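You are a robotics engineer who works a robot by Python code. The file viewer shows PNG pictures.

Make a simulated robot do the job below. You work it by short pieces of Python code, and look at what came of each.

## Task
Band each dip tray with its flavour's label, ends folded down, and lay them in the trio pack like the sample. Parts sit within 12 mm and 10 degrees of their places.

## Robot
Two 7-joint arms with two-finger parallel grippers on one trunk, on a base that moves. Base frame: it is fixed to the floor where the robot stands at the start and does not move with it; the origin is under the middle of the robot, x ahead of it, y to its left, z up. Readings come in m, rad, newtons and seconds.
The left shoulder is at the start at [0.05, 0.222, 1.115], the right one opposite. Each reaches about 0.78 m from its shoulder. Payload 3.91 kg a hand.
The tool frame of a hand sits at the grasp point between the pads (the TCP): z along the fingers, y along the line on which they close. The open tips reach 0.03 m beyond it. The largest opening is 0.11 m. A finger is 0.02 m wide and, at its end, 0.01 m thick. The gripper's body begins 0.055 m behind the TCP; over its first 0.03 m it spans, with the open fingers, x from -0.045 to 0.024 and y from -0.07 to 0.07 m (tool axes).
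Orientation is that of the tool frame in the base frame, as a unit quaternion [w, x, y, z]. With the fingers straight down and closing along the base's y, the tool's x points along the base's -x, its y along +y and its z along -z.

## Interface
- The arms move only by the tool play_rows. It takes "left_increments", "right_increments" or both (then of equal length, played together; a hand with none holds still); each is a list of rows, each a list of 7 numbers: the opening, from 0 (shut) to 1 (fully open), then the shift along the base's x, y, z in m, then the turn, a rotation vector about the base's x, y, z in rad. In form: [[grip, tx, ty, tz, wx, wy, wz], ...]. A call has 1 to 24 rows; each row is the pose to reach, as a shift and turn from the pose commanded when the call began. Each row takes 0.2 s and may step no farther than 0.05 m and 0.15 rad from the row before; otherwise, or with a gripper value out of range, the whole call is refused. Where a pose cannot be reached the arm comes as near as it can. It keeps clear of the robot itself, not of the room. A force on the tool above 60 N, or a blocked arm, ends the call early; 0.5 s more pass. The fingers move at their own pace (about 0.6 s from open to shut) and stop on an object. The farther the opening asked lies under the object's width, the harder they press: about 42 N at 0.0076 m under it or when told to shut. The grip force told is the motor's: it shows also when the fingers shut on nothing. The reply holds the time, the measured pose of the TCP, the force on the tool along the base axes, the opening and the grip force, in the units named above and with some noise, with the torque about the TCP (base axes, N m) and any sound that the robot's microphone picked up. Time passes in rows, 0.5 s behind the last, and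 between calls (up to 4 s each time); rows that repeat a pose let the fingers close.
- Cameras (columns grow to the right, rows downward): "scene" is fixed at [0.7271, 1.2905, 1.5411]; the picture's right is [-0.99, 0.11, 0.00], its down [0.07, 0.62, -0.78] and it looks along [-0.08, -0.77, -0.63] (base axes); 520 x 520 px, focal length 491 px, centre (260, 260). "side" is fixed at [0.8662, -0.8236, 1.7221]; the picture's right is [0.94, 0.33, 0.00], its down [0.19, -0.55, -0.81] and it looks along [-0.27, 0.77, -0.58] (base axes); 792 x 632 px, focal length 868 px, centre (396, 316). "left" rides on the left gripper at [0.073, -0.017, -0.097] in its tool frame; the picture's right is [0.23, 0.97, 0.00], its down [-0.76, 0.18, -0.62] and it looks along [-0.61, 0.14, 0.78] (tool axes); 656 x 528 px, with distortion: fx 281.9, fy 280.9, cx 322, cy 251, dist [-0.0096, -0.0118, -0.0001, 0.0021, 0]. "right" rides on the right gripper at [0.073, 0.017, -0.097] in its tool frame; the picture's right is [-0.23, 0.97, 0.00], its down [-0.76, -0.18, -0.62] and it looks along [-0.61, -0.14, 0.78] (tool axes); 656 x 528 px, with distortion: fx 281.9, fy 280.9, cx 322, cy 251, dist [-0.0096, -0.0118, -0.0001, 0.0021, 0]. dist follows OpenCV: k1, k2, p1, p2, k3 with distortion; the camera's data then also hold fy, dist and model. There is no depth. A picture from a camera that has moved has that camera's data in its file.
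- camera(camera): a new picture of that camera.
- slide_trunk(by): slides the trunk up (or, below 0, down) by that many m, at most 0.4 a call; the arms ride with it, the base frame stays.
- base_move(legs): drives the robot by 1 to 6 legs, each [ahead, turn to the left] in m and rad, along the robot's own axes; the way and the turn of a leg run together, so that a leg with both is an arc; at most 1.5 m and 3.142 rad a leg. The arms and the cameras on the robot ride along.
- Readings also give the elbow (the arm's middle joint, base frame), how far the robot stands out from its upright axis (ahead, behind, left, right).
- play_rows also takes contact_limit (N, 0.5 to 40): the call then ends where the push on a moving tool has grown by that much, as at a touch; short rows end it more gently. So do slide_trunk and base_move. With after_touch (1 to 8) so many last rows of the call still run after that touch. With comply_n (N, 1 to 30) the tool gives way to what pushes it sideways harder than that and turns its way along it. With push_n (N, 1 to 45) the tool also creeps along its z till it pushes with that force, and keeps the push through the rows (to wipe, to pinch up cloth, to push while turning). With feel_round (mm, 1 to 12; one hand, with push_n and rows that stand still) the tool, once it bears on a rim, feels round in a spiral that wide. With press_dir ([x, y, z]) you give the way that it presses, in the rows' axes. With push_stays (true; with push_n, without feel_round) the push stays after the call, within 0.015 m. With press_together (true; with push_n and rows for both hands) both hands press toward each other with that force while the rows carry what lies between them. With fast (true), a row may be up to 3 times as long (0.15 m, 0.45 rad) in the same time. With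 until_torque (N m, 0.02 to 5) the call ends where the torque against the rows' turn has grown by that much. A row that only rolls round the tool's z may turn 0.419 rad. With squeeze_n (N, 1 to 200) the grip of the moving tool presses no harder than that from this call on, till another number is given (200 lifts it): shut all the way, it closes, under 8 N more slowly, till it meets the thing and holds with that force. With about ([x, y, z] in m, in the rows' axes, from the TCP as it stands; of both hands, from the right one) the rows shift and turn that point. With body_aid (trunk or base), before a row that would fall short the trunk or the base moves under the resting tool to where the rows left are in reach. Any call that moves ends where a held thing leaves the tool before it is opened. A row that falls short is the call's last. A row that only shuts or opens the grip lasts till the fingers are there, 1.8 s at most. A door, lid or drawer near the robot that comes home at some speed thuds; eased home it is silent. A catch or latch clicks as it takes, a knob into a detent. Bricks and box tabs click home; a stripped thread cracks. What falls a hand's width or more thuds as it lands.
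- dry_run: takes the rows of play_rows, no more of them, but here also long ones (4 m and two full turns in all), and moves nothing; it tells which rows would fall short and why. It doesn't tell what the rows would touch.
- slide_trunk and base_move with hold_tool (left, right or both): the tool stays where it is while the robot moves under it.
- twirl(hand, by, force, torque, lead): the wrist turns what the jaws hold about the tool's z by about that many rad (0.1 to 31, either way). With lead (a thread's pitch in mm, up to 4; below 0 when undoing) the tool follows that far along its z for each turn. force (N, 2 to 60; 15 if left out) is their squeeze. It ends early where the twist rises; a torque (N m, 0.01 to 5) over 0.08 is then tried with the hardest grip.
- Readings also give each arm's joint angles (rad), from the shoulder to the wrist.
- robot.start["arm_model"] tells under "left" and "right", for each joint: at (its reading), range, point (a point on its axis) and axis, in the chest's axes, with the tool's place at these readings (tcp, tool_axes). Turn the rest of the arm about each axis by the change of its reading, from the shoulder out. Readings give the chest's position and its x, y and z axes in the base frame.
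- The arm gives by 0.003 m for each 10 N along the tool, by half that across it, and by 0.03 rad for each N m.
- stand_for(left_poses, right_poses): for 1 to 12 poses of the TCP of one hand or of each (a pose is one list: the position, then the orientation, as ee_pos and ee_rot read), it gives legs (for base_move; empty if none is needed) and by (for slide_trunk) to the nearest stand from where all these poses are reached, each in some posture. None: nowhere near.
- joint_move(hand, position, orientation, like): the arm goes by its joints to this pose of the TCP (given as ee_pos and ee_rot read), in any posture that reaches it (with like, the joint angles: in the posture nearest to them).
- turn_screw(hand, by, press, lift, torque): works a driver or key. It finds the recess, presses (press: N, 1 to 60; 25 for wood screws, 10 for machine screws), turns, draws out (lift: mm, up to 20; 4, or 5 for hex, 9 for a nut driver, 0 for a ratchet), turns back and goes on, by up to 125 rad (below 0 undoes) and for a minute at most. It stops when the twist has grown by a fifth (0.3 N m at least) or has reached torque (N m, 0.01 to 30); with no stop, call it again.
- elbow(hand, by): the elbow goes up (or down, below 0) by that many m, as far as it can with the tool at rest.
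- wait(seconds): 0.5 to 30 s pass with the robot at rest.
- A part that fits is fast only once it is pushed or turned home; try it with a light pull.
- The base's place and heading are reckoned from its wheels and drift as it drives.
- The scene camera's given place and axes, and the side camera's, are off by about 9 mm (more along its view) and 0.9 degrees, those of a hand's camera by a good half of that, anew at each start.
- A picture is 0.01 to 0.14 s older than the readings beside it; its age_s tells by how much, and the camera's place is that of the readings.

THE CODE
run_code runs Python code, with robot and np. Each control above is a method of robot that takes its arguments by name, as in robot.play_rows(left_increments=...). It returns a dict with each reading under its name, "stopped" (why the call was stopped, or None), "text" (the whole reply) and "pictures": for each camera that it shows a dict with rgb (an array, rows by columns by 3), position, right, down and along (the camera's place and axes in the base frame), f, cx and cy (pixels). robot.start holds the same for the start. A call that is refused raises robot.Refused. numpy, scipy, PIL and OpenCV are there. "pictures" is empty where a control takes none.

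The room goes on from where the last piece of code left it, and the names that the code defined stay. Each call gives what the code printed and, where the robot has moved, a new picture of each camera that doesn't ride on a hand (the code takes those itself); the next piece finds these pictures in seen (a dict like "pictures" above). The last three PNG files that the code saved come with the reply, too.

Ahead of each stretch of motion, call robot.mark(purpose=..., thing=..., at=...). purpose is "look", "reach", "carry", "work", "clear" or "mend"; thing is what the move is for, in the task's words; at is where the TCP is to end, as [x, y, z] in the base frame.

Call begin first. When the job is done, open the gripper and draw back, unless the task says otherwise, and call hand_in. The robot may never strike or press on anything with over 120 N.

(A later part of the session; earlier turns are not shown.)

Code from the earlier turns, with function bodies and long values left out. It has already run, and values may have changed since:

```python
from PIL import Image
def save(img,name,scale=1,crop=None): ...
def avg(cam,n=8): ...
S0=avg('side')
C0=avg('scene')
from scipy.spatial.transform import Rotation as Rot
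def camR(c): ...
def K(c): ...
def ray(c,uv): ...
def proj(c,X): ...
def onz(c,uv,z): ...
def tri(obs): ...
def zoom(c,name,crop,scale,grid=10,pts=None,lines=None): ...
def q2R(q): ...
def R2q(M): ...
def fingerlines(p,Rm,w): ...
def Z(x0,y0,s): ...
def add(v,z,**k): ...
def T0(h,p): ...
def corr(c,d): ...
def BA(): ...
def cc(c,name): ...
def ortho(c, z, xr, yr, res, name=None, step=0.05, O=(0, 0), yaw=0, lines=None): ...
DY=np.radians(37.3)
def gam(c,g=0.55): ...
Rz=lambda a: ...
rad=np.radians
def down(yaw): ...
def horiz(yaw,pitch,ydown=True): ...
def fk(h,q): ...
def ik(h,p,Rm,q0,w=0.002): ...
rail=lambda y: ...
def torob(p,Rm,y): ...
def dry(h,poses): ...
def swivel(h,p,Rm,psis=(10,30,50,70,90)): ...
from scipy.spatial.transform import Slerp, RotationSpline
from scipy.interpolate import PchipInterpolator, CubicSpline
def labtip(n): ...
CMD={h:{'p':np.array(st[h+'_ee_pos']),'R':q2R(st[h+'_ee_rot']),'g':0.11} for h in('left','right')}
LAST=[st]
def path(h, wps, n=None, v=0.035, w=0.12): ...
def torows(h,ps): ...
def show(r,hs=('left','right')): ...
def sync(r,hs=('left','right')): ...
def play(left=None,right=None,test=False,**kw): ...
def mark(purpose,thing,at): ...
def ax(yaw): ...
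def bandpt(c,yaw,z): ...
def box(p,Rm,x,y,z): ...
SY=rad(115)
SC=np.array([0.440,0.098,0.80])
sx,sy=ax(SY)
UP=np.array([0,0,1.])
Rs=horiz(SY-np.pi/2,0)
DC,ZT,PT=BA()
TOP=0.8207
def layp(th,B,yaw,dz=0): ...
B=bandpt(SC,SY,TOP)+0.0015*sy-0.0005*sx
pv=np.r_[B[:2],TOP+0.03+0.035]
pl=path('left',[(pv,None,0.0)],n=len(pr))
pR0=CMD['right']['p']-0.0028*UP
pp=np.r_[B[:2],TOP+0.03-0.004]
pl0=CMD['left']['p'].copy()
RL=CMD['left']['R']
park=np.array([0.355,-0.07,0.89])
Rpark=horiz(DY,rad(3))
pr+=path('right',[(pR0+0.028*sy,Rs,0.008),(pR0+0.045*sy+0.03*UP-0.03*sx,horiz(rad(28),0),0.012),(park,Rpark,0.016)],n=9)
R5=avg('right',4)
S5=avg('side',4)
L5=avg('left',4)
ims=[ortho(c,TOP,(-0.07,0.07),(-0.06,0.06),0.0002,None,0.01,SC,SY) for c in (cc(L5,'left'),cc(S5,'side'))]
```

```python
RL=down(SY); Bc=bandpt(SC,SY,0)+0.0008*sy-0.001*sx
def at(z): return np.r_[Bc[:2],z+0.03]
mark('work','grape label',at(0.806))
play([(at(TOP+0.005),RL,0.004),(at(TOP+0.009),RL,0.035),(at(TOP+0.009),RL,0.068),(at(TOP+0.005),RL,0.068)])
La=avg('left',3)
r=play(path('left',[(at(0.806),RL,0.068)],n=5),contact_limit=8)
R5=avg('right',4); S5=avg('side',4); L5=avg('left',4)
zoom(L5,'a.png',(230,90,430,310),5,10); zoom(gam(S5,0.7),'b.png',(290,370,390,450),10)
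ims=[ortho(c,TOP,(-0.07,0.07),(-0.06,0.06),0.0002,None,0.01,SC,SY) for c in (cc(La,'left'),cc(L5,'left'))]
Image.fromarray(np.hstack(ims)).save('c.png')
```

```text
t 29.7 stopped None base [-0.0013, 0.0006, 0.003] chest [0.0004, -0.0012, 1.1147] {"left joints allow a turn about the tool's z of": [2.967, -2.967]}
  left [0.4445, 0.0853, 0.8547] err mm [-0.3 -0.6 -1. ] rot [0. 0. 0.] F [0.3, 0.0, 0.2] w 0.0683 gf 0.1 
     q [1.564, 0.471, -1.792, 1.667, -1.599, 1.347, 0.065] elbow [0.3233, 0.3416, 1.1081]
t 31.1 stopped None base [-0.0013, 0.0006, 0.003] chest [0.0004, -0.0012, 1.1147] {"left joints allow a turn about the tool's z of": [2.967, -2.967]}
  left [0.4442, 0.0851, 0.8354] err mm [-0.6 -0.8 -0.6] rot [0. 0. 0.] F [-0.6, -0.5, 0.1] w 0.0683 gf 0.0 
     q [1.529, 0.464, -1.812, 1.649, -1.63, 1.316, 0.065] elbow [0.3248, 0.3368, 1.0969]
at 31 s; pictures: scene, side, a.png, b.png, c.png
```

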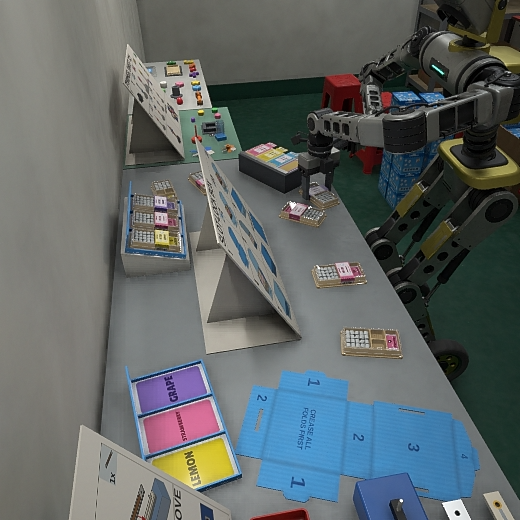

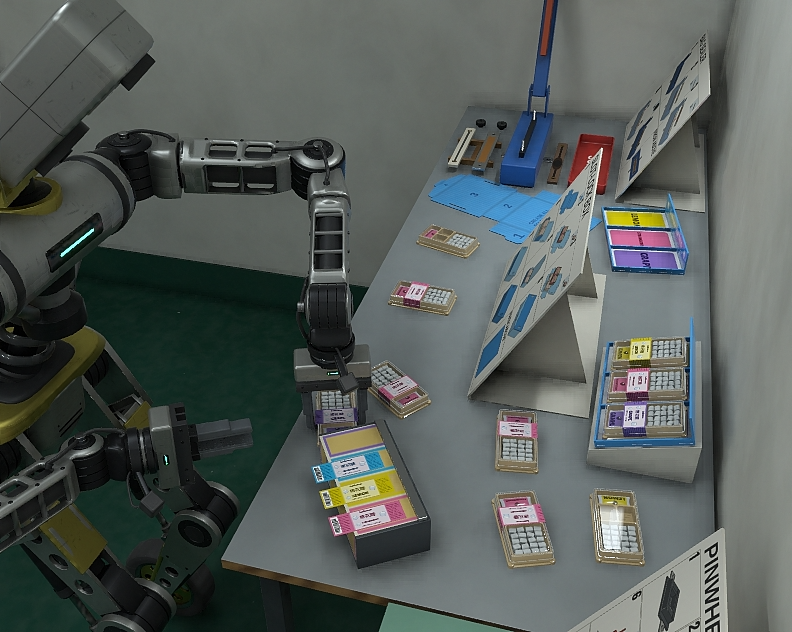

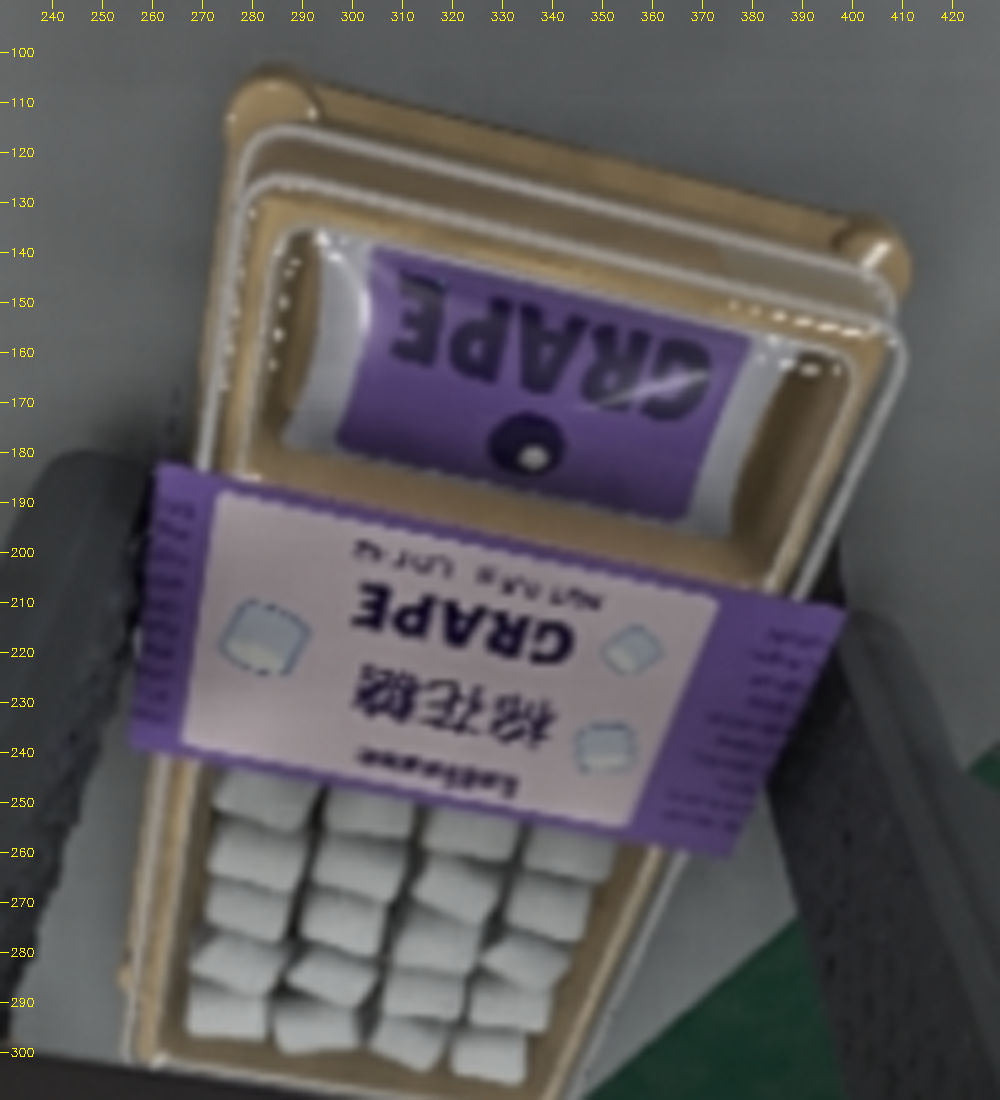

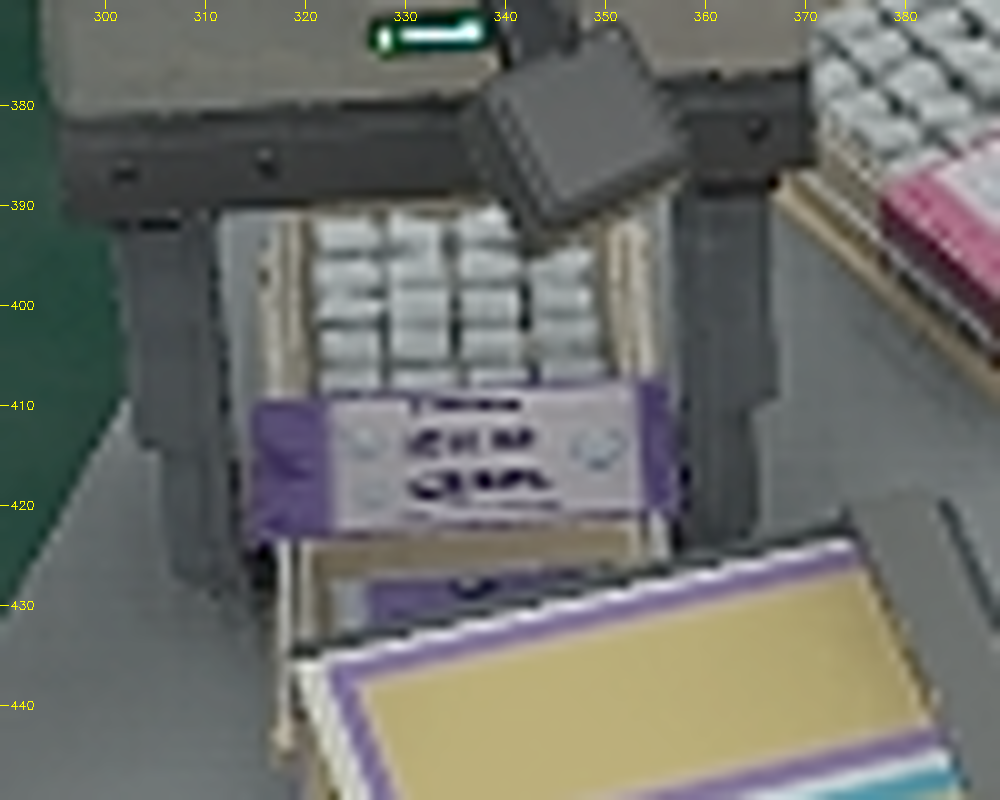

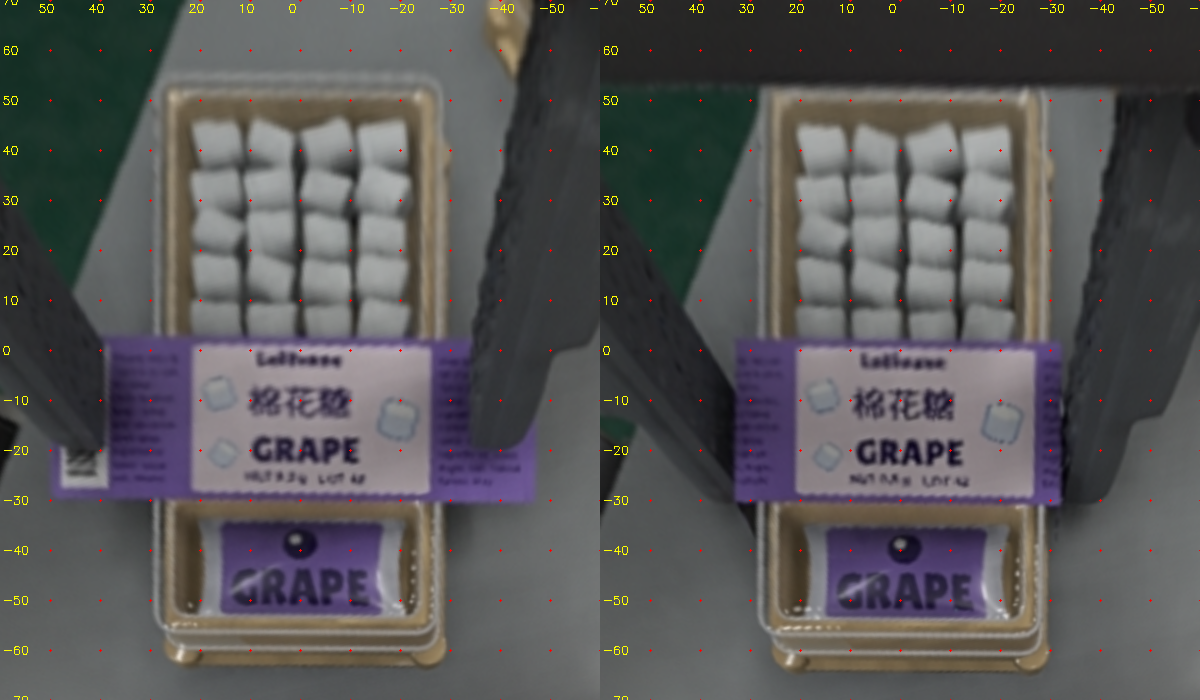

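```python
R5=avg('right',10); C5=avg('scene',10); L5=avg('left',10)
zoom(gam(R5,0.7),'a.png',(350,130,440,260),9,10); zoom(gam(C5,0.7),'b.png',(290,170,350,220),14); zoom(gam(L5,0.45),'c.png',(230,160,430,280),6,10)
```

```text
at 31 s; pictures: a.png, b.png, c.png
```

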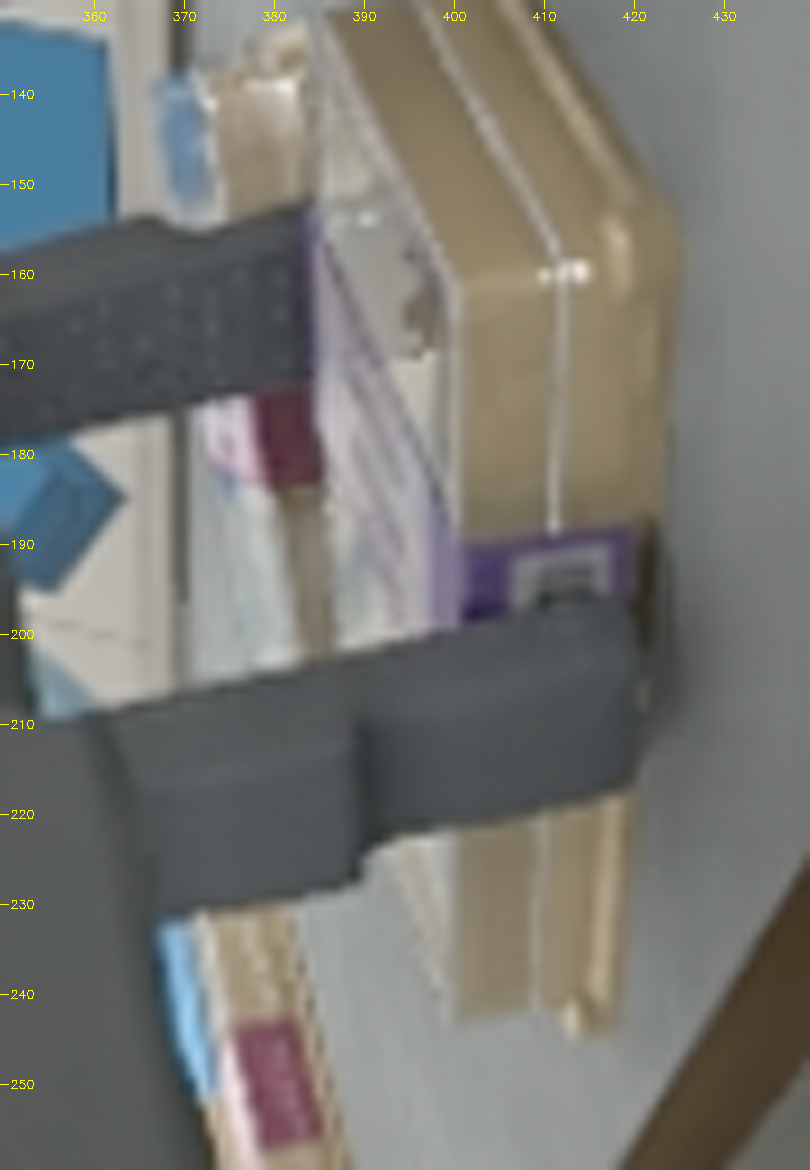

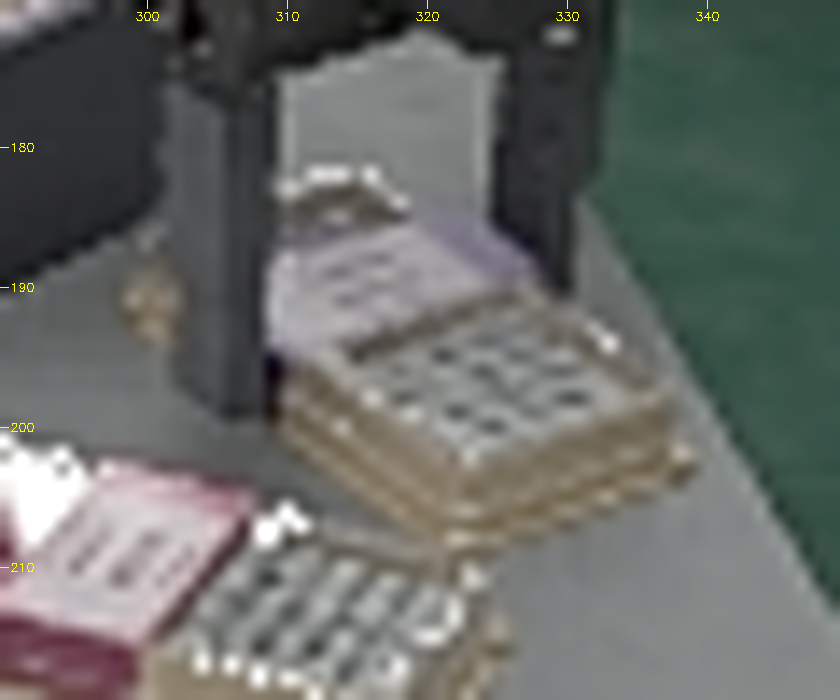

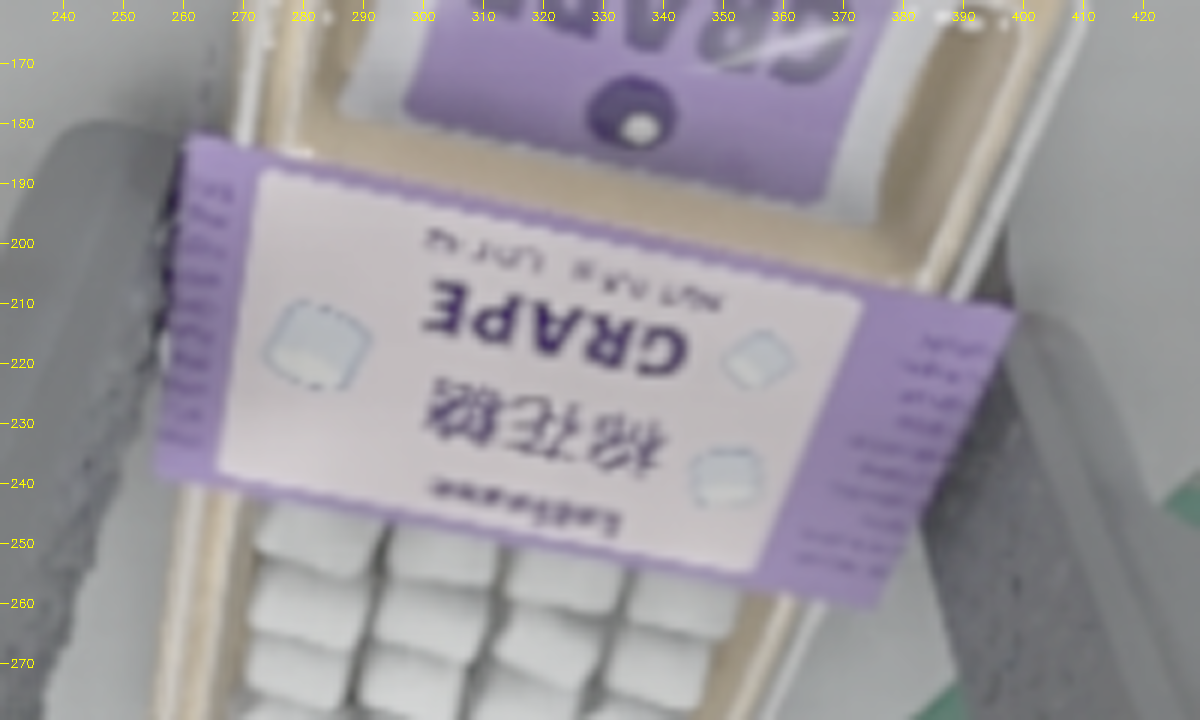

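```python
mark('work','grape label',at(0.806))
r=play([(at(0.806),RL,0.0)],squeeze_n=6)
R6=avg('right',4); L6=avg('left',4)
zoom(gam(R6,0.7),'a.png',(350,130,440,260),7,10); zoom(gam(L6,0.45),'c.png',(230,160,430,280),6,10)
```

```text
t 31.9 stopped None base [-0.0013, 0.0006, 0.003] chest [0.0004, -0.0012, 1.1147] {'left_mean force': [-0.04, 0.09, -0.04], 'right_mean force': [-0.17, -0.3, 0.12], "left joints allow a turn about the tool's z of": [2.967, -2.967], 'heard': 'thud, thud'}
  left [0.4442, 0.0851, 0.8354] err mm [-0.6 -0.8 -0.6] rot [0. 0. 0.] F [0.0, 0.7, -1.4] w 0.0638 gf 6.4 
     q [1.529, 0.463, -1.812, 1.649, -1.632, 1.316, 0.065] elbow [0.3248, 0.3368, 1.0969]
at 32 s; pictures: scene, side, a.png, c.png
```

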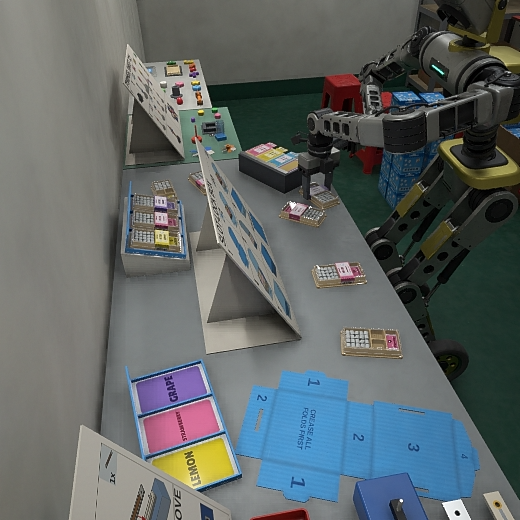

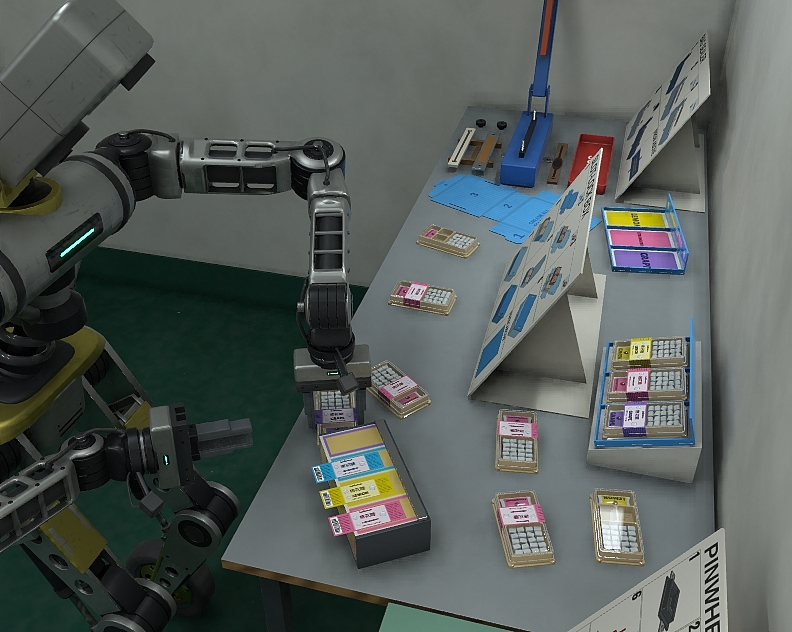

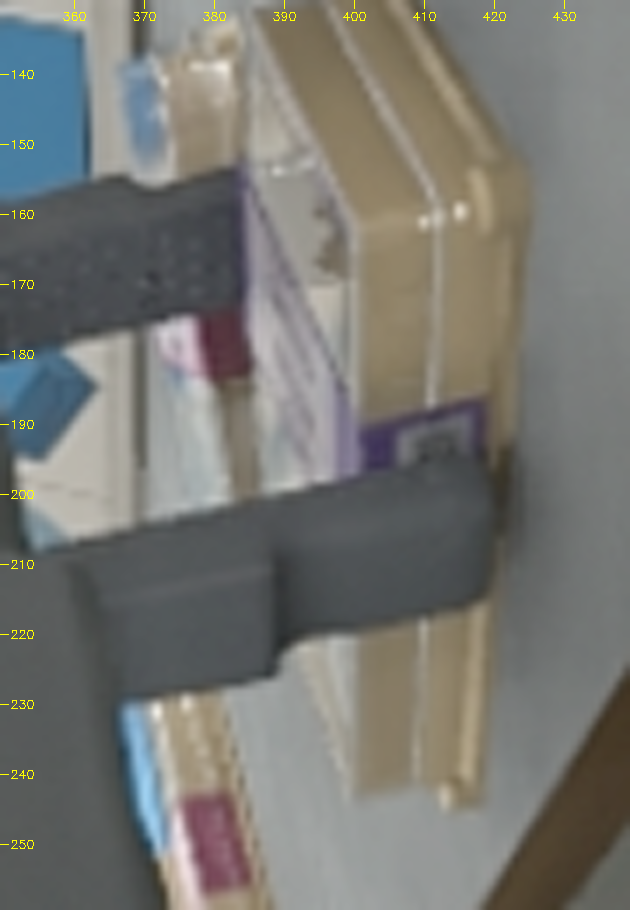

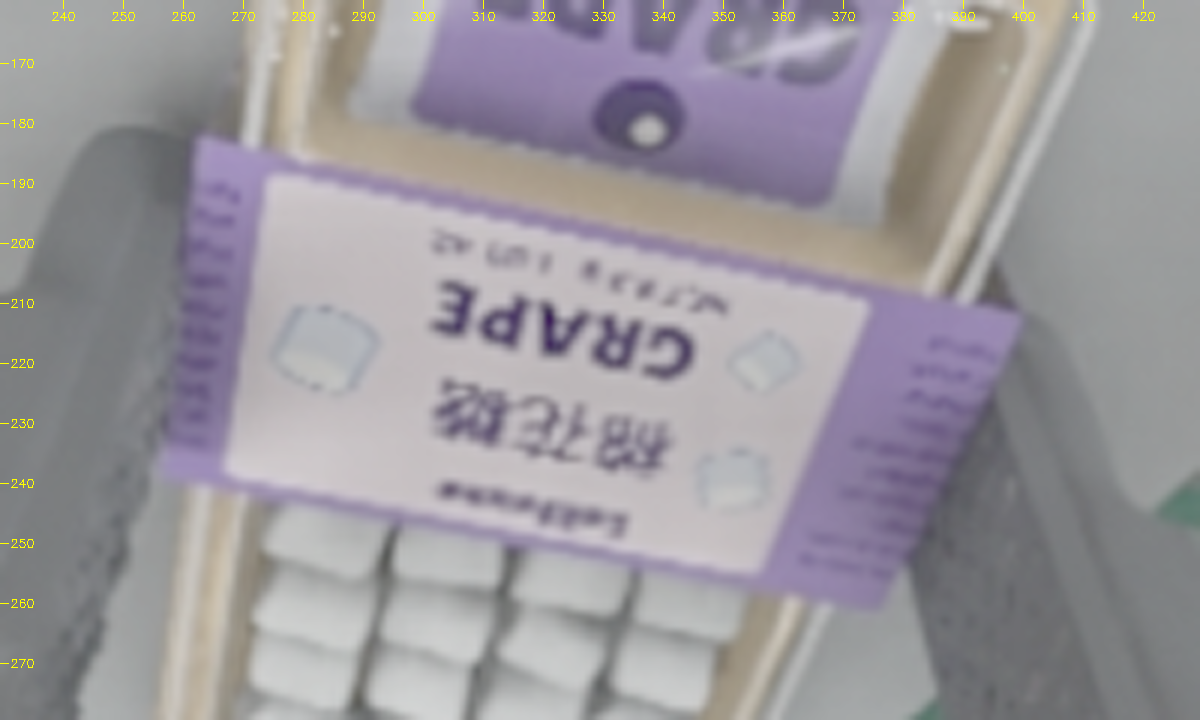

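```python
GX=0.019
g2=at(0.8105)+(GX+0.013)*sx
mark('reach','grape dip tray',g2)
CMD['left']['g']=0.074
play([(at(0.806),RL,0.074)]+path('left',[(g2,RL,0.074)],n=3))
R7=avg('right',6); L7=avg('left',6); S7=avg('side',6)
zoom(gam(R7,0.7),'a.png',(350,130,440,260),7,10); zoom(gam(L7,0.6),'c.png',(230,30,450,280),4,10); zoom(gam(S7,0.7),'b.png',(290,370,390,450),10)
```

```text
t 33.3 stopped None base [-0.0013, 0.0006, 0.003] chest [0.0004, -0.0012, 1.1147] {"left joints allow a turn about the tool's z of": [2.967, -2.967]}
  left [0.4312, 0.1153, 0.8397] err mm [-0.   0.4 -0.8] rot [-0.001 -0.002  0.   ] F [-0.1, 0.2, 0.5] w 0.0736 gf 0.1 
     q [1.545, 0.572, -1.819, 1.758, -1.644, 1.316, 0.063] elbow [0.3095, 0.3661, 1.1044]
at 33 s; pictures: scene, side, a.png, c.png, b.png
```

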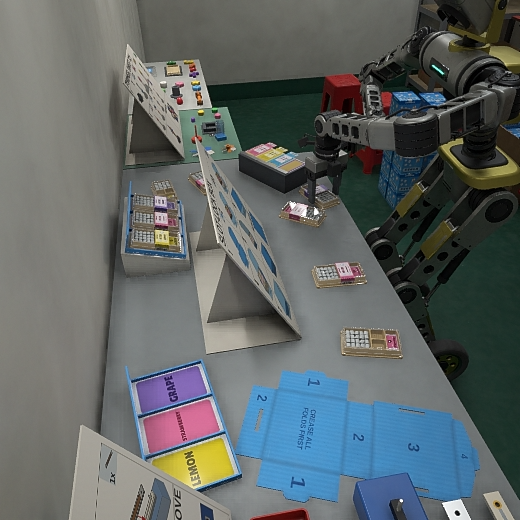

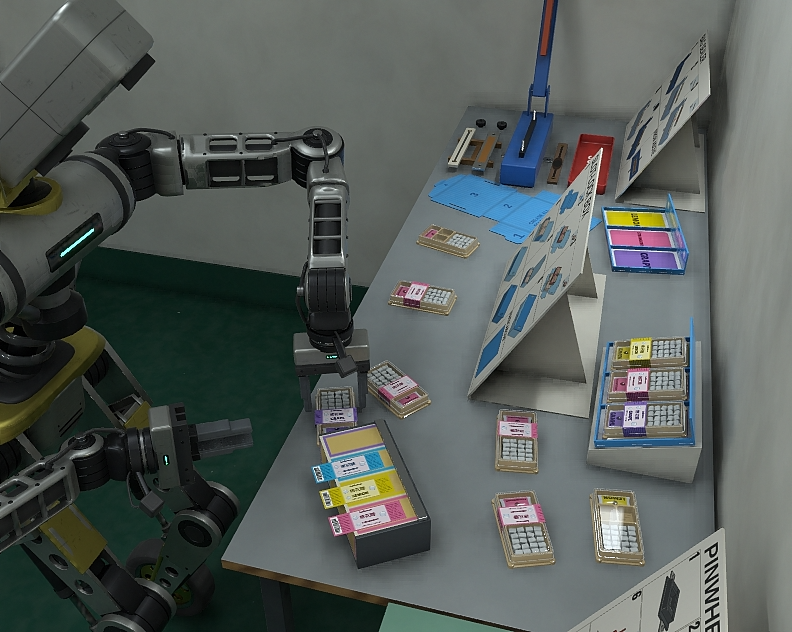

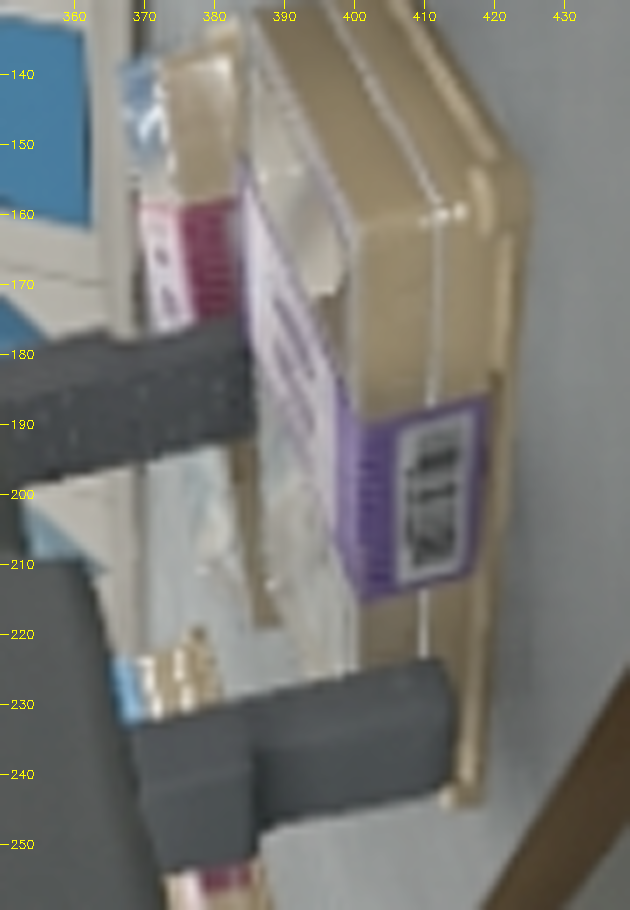

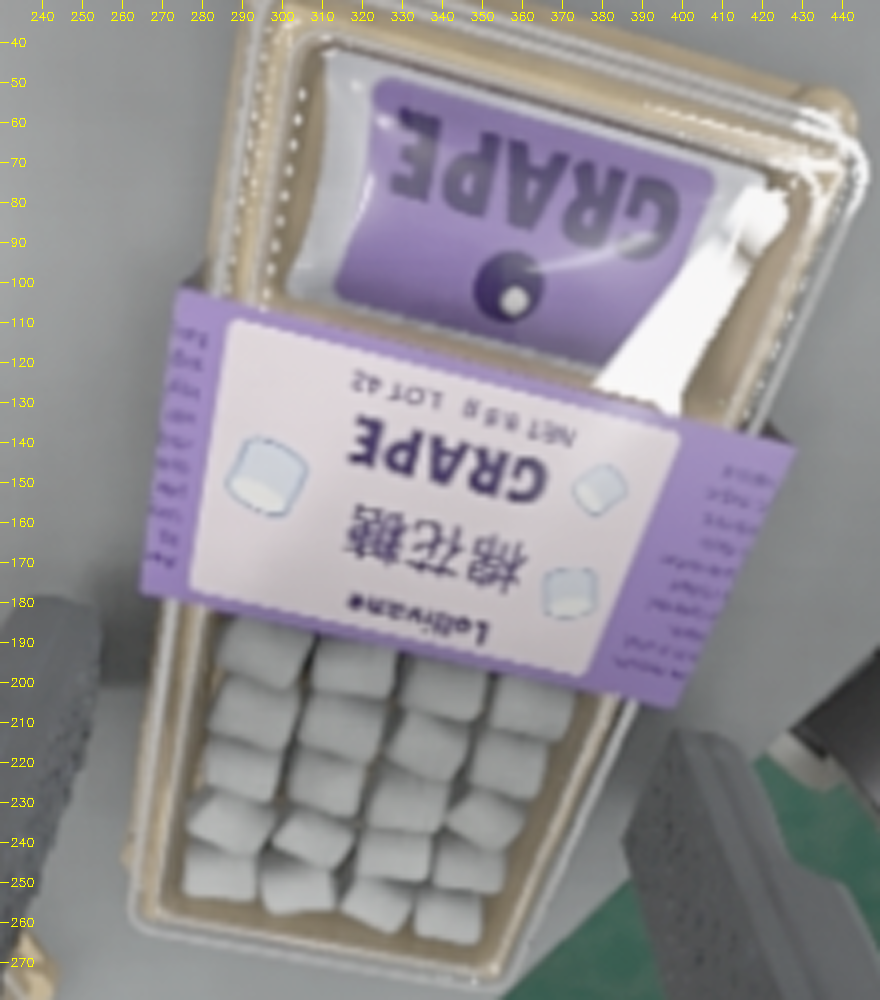

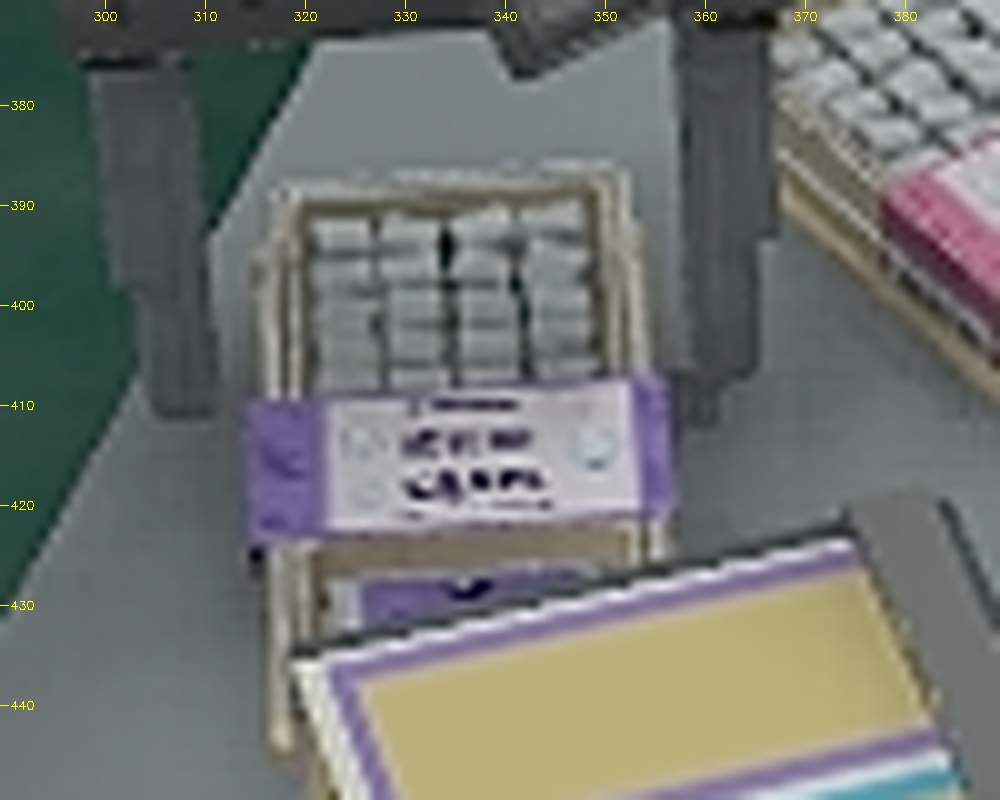

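```python
Sc=cc(S0,'side'); Cc=cc(C0,'scene')
v=PT['kfp']-PT['kfm']; KY=np.arctan2(v[1],v[0])-np.pi/2; kx,ky=ax(KY); KC=(PT['kfp']+PT['kfm'])/2+0.068*kx
print(np.degrees(KY),KC,np.linalg.norm(v),PT['kfm'],PT['kfp'],PT['khm'])
for z_ in np.arange(0.800,0.808,0.001):
    a=ortho(Sc,z_,(-0.02,0.02),(-0.1,-0.055),0.0005,None,10,KC,KY).astype(float).mean(2); b=ortho(Cc,z_,(-0.02,0.02),(-0.1,-0.055),0.0005,None,10,KC,KY).astype(float).mean(2)
    print(round(z_,3),np.corrcoef(a[:,15:].ravel(),b[:,15:].ravel())[0,1].round(3))
ims=[ortho(c,0.814,(-0.08,0.08),(-0.14,0.14),0.00025,None,0.01,KC,KY) for c in (Sc,Cc)]
Image.fromarray(np.vstack(ims)).save('a.png')
zoom(S0,'b.png',(430,0,630,200),5,20)
```

```text
13.192372641275288 [0.8251 0.797  0.8135] 0.24279523105297782 [0.7866 0.6633 0.813 ] [0.7312 0.8997 0.814 ] [0.919  0.6951 0.8512]
0.8 0.517
0.801 0.45
0.802 0.419
0.803 0.509
0.804 0.809
0.805 0.886
0.806 0.564
0.807 0.407
0.808 0.475
at 33 s; pictures: a.png, b.png
```

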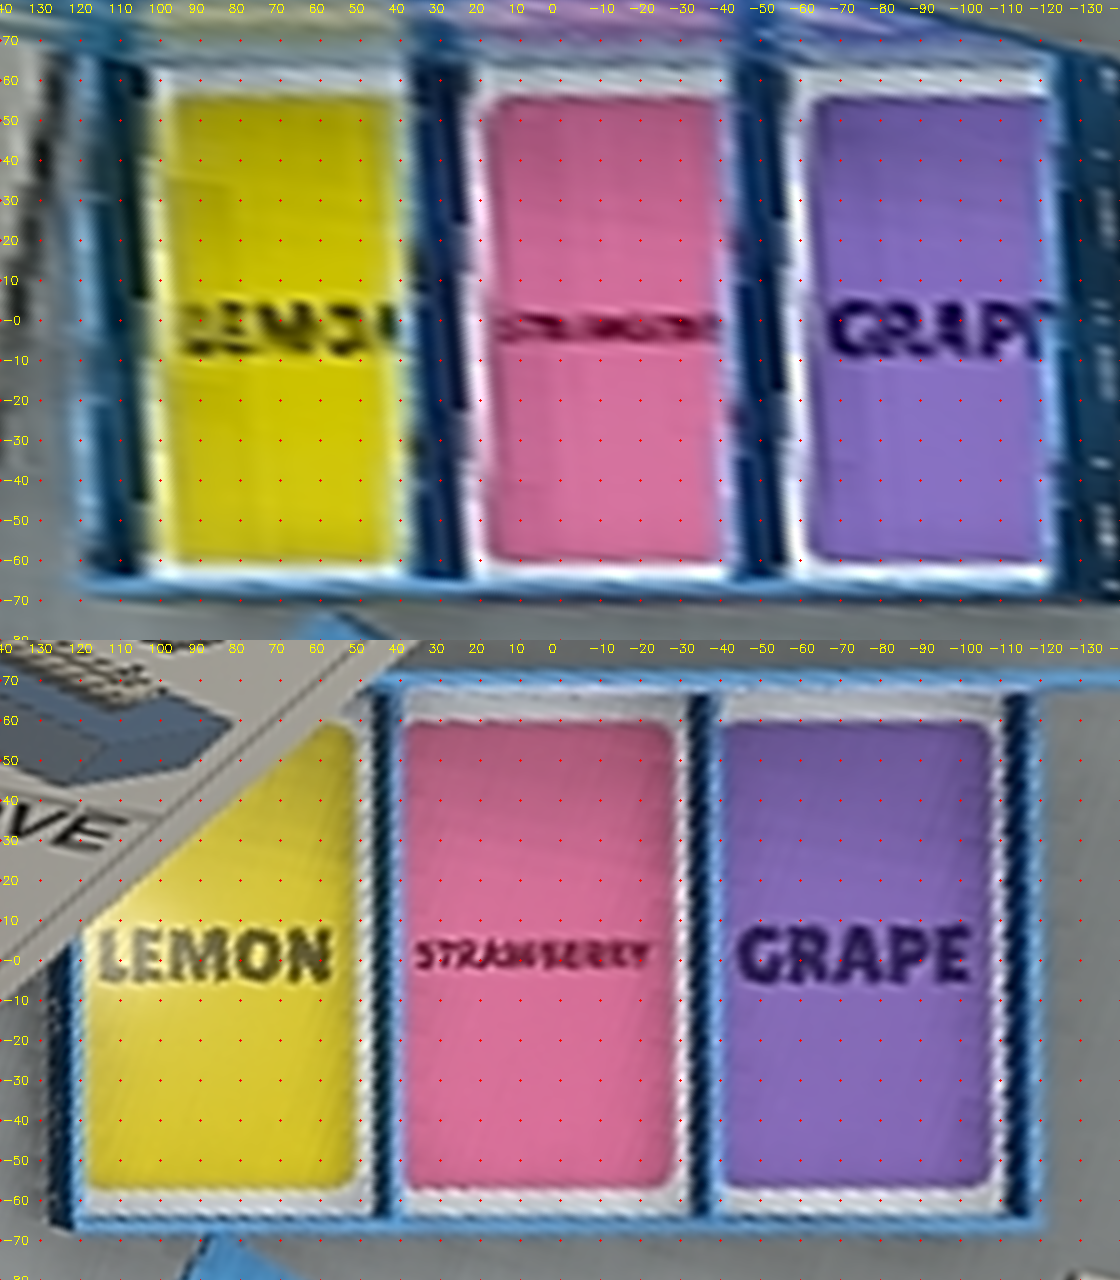

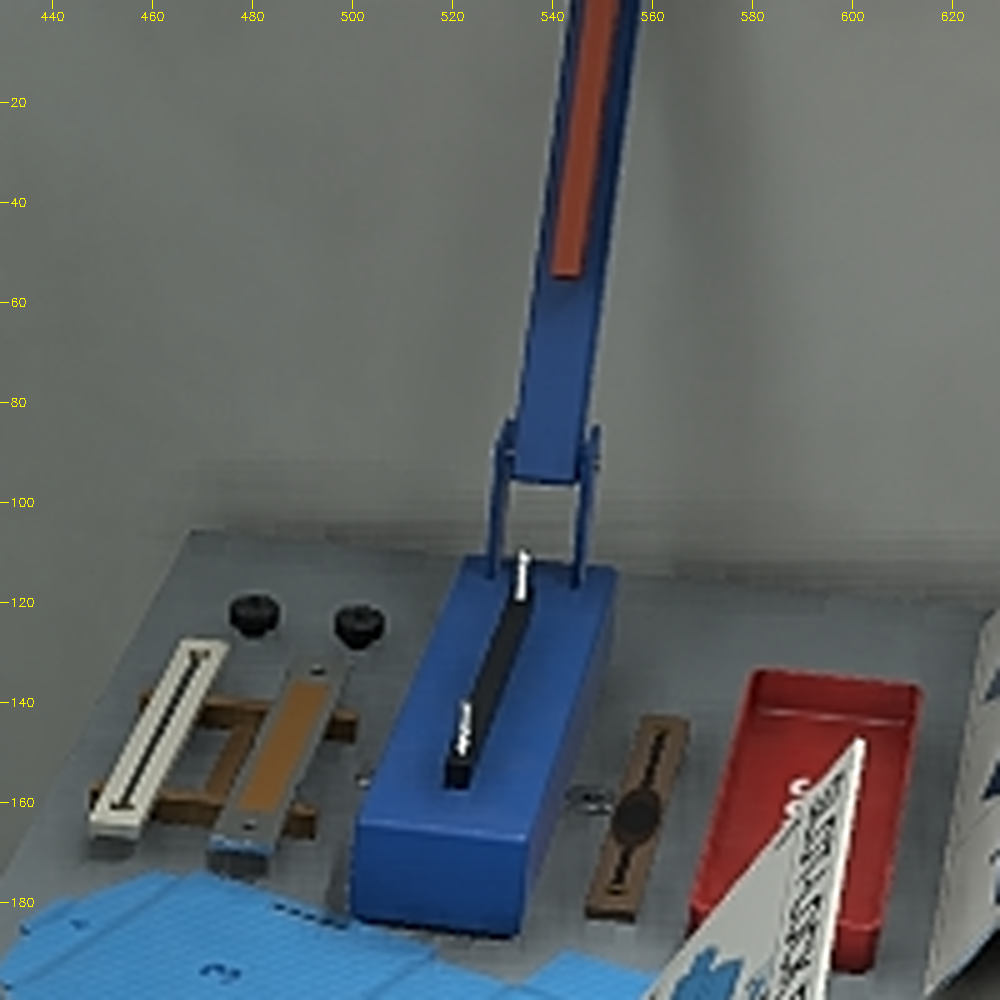

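```python
g3=g2+0.0018*UP
mark('reach','grape dip tray',g3)
r=play([(g3,RL,0.066),(g3,RL,0.0)],squeeze_n=16)
ZG3=r['left_ee_pos'][2]
Lg=avg('left',3)
carry=np.array([0.37,0.35,0.965])
pl=path('left',[(g3+0.045*UP,RL,0),(carry,down(rad(105)),0)])
if r['left_grip_width']>0.05 and play(pl,test=True):
    mark('carry','grape dip tray',carry); play(pl)
La=avg('left',3); Ra_=avg('right',4)
Image.fromarray(np.hstack([Lg['rgb'],La['rgb']])).save('a.png')
S8=avg('side',4); zoom(gam(S8,0.7),'b.png',(260,220,400,340),8)
```

```text
t 34.8 stopped None base [-0.0013, 0.0006, 0.003] chest [0.0004, -0.0012, 1.1147] {"left joints allow a turn about the tool's z of": [2.967, -2.967]}
  left [0.4311, 0.1159, 0.8418] err mm [-0.1  1.  -0.5] rot [-0.001 -0.002  0.   ] F [-0.5, -0.5, 0.9] w 0.0561 gf 16.4 
     q [1.548, 0.574, -1.815, 1.759, -1.642, 1.321, 0.063] elbow [0.3102, 0.3683, 1.1014]
dry: 10 every row is in reach
Traceback (most recent call last):
  File "code34", line 10, in <module>
    mark('carry','grape dip tray',carry); play(pl)
                                          ~~~~^^^^
  File "code16", line 34, in play
    r=robot.play_rows(**{h+'_increments':torows(h,p[i:i+24]) for h,p in D.items()},**kw)
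Refused: row 8 steps farther than a row can; nothing moved
at 35 s; pictures: scene, side
```

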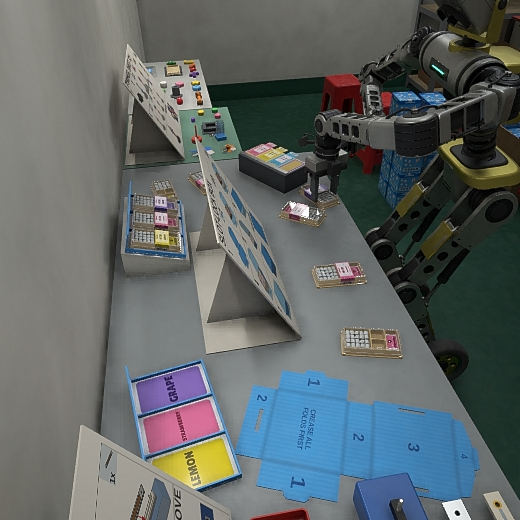

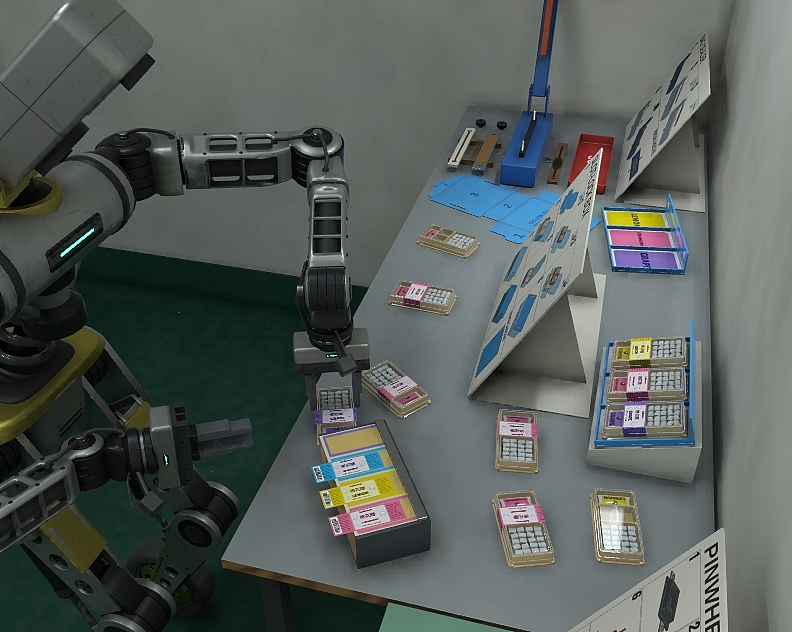

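```python
def path(h,wps,n=None,v=0.04,w=0.135):
    P_=[CMD[h]['p']]; R_=[CMD[h]['R']]; G_=[CMD[h]['g']]
    for p,Rm,g in wps:
        P_.append(P_[-1] if p is None else np.array(p,float)); R_.append(R_[-1] if Rm is None else Rm); G_.append(G_[-1] if g is None else g)
    d=[max(np.linalg.norm(P_[i+1]-P_[i])/v,np.linalg.norm(Rot.from_matrix(R_[i+1]@R_[i].T).as_rotvec())/w,0.3) for i in range(len(wps))]
    t=np.r_[0,np.cumsum(d)]; fp=PchipInterpolator(t,np.array(P_)); fr=Slerp(t,Rot.from_matrix(np.array(R_)))
    tt=np.linspace(0,t[-1],400); rr=fr(tt)
    ds=np.maximum(np.linalg.norm(np.diff(fp(tt),axis=0),axis=1)/v,(rr[1:]*rr[:-1].inv()).magnitude()/w)+1e-6
    L_=np.r_[0,np.cumsum(ds)]
    def prof(n):
        vel=np.ones(n)
        if n>=6: vel[[0,-1]]=0.4; vel[[1,-2]]=0.8
        elif n>=3: vel[[0,-1]]=0.65
        return vel
    n=n or 2
    while prof(n).sum()<L_[-1]: n+=1
    s=np.minimum(np.interp(np.cumsum(prof(n))/prof(n).sum()*L_[-1],L_,tt),t[-1])
    return [(fp(x),fr(x).as_matrix(),float(np.interp(x,t,G_))) for x in s]
pl=path('left',[(g3+0.045*UP,RL,0),(carry,down(rad(105)),0)],v=0.035)
mark('carry','grape dip tray',carry); play(pl)
La=avg('left',3)
Image.fromarray(np.hstack([Lg['rgb'],La['rgb']])).save('a.png')
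SLOT={'grape':KC-0.079*ky,'strawberry':KC,'lemon':KC+0.079*ky}
def asif(stand,ps):
    # poses given for the robot at 'stand', turned into poses for the robot where it is now
    b=LAST[0]['robot x, y, heading']; M=Rz(b[2]-stand[2])
    return [(M@(np.array(p)-[stand[0],stand[1],0])+[b[0],b[1],0],M@Rm,0) for p,Rm in ps]
Sc_=np.mean([PT[k] for k in('Smm','Smp','Ssm','Ssp')],0); v=PT['Smm']+PT['Smp']-PT['Ssm']-PT['Ssp']; Sy_=np.arctan2(v[1],v[0]); print(Sc_,np.degrees(Sy_))
def zz(p,z): return np.r_[p[:2],z]
standP=(0.116,0.90,rad(-90.5))
for k in SLOT:
    p=SLOT[k]+GX*kx
    play(asif(standP,[((0.62,0.76,0.95),down(KY)),(zz(p,0.92),down(KY)),(zz(p,0.845),down(KY)),(zz(p,0.92),down(KY)),((0.62,0.76,0.93),down(KY)),(bandpt(Sc_,Sy_,0.89),down(Sy_)),(bandpt(Sc_,Sy_,0.838),down(Sy_))]),test=True)
```

```text
t 37.5 stopped None base [-0.0013, 0.0006, 0.003] chest [0.0004, -0.0012, 1.1146] {"left joints allow a turn about the tool's z of": [2.269, -3.665]}
  left [0.369, 0.3496, 0.9653] err mm [-1.  -0.4  0.3] rot [-0.002  0.001  0.005] F [0.7, 0.1, -0.1] w 0.0559 gf 16.0 
     q [1.792, 1.361, -1.679, 2.016, -1.48, 1.649, -0.649] elbow [0.1289, 0.5074, 1.1335]
[0.4549 0.6612 0.8039] -11.658304379628346
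dry: 7 left hand would fall short: row 6 (row 6: joint 4 at its end (1 is at the shoulder); short by 0.041 m and 0.087 rad; another posture of the arm reaches the last pose; with body_aid the robot looks for a place from which the rows are in reach)
dry: 7 left hand would fall short: row 6 (row 6: joint 4 at its end (1 is at the shoulder); short by 0.041 m and 0.087 rad; another posture of the arm reaches the last pose; with body_aid the robot looks for a place from which the rows are in reach)
dry: 7 left hand would fall short: row 6 (row 6: joint 4 at its end (1 is at the shoulder); short by 0.041 m and 0.087 rad; another posture of the arm reaches the last pose; with body_aid the robot looks for a place from which the rows are in reach)
at 37 s; pictures: scene, side, a.png
```

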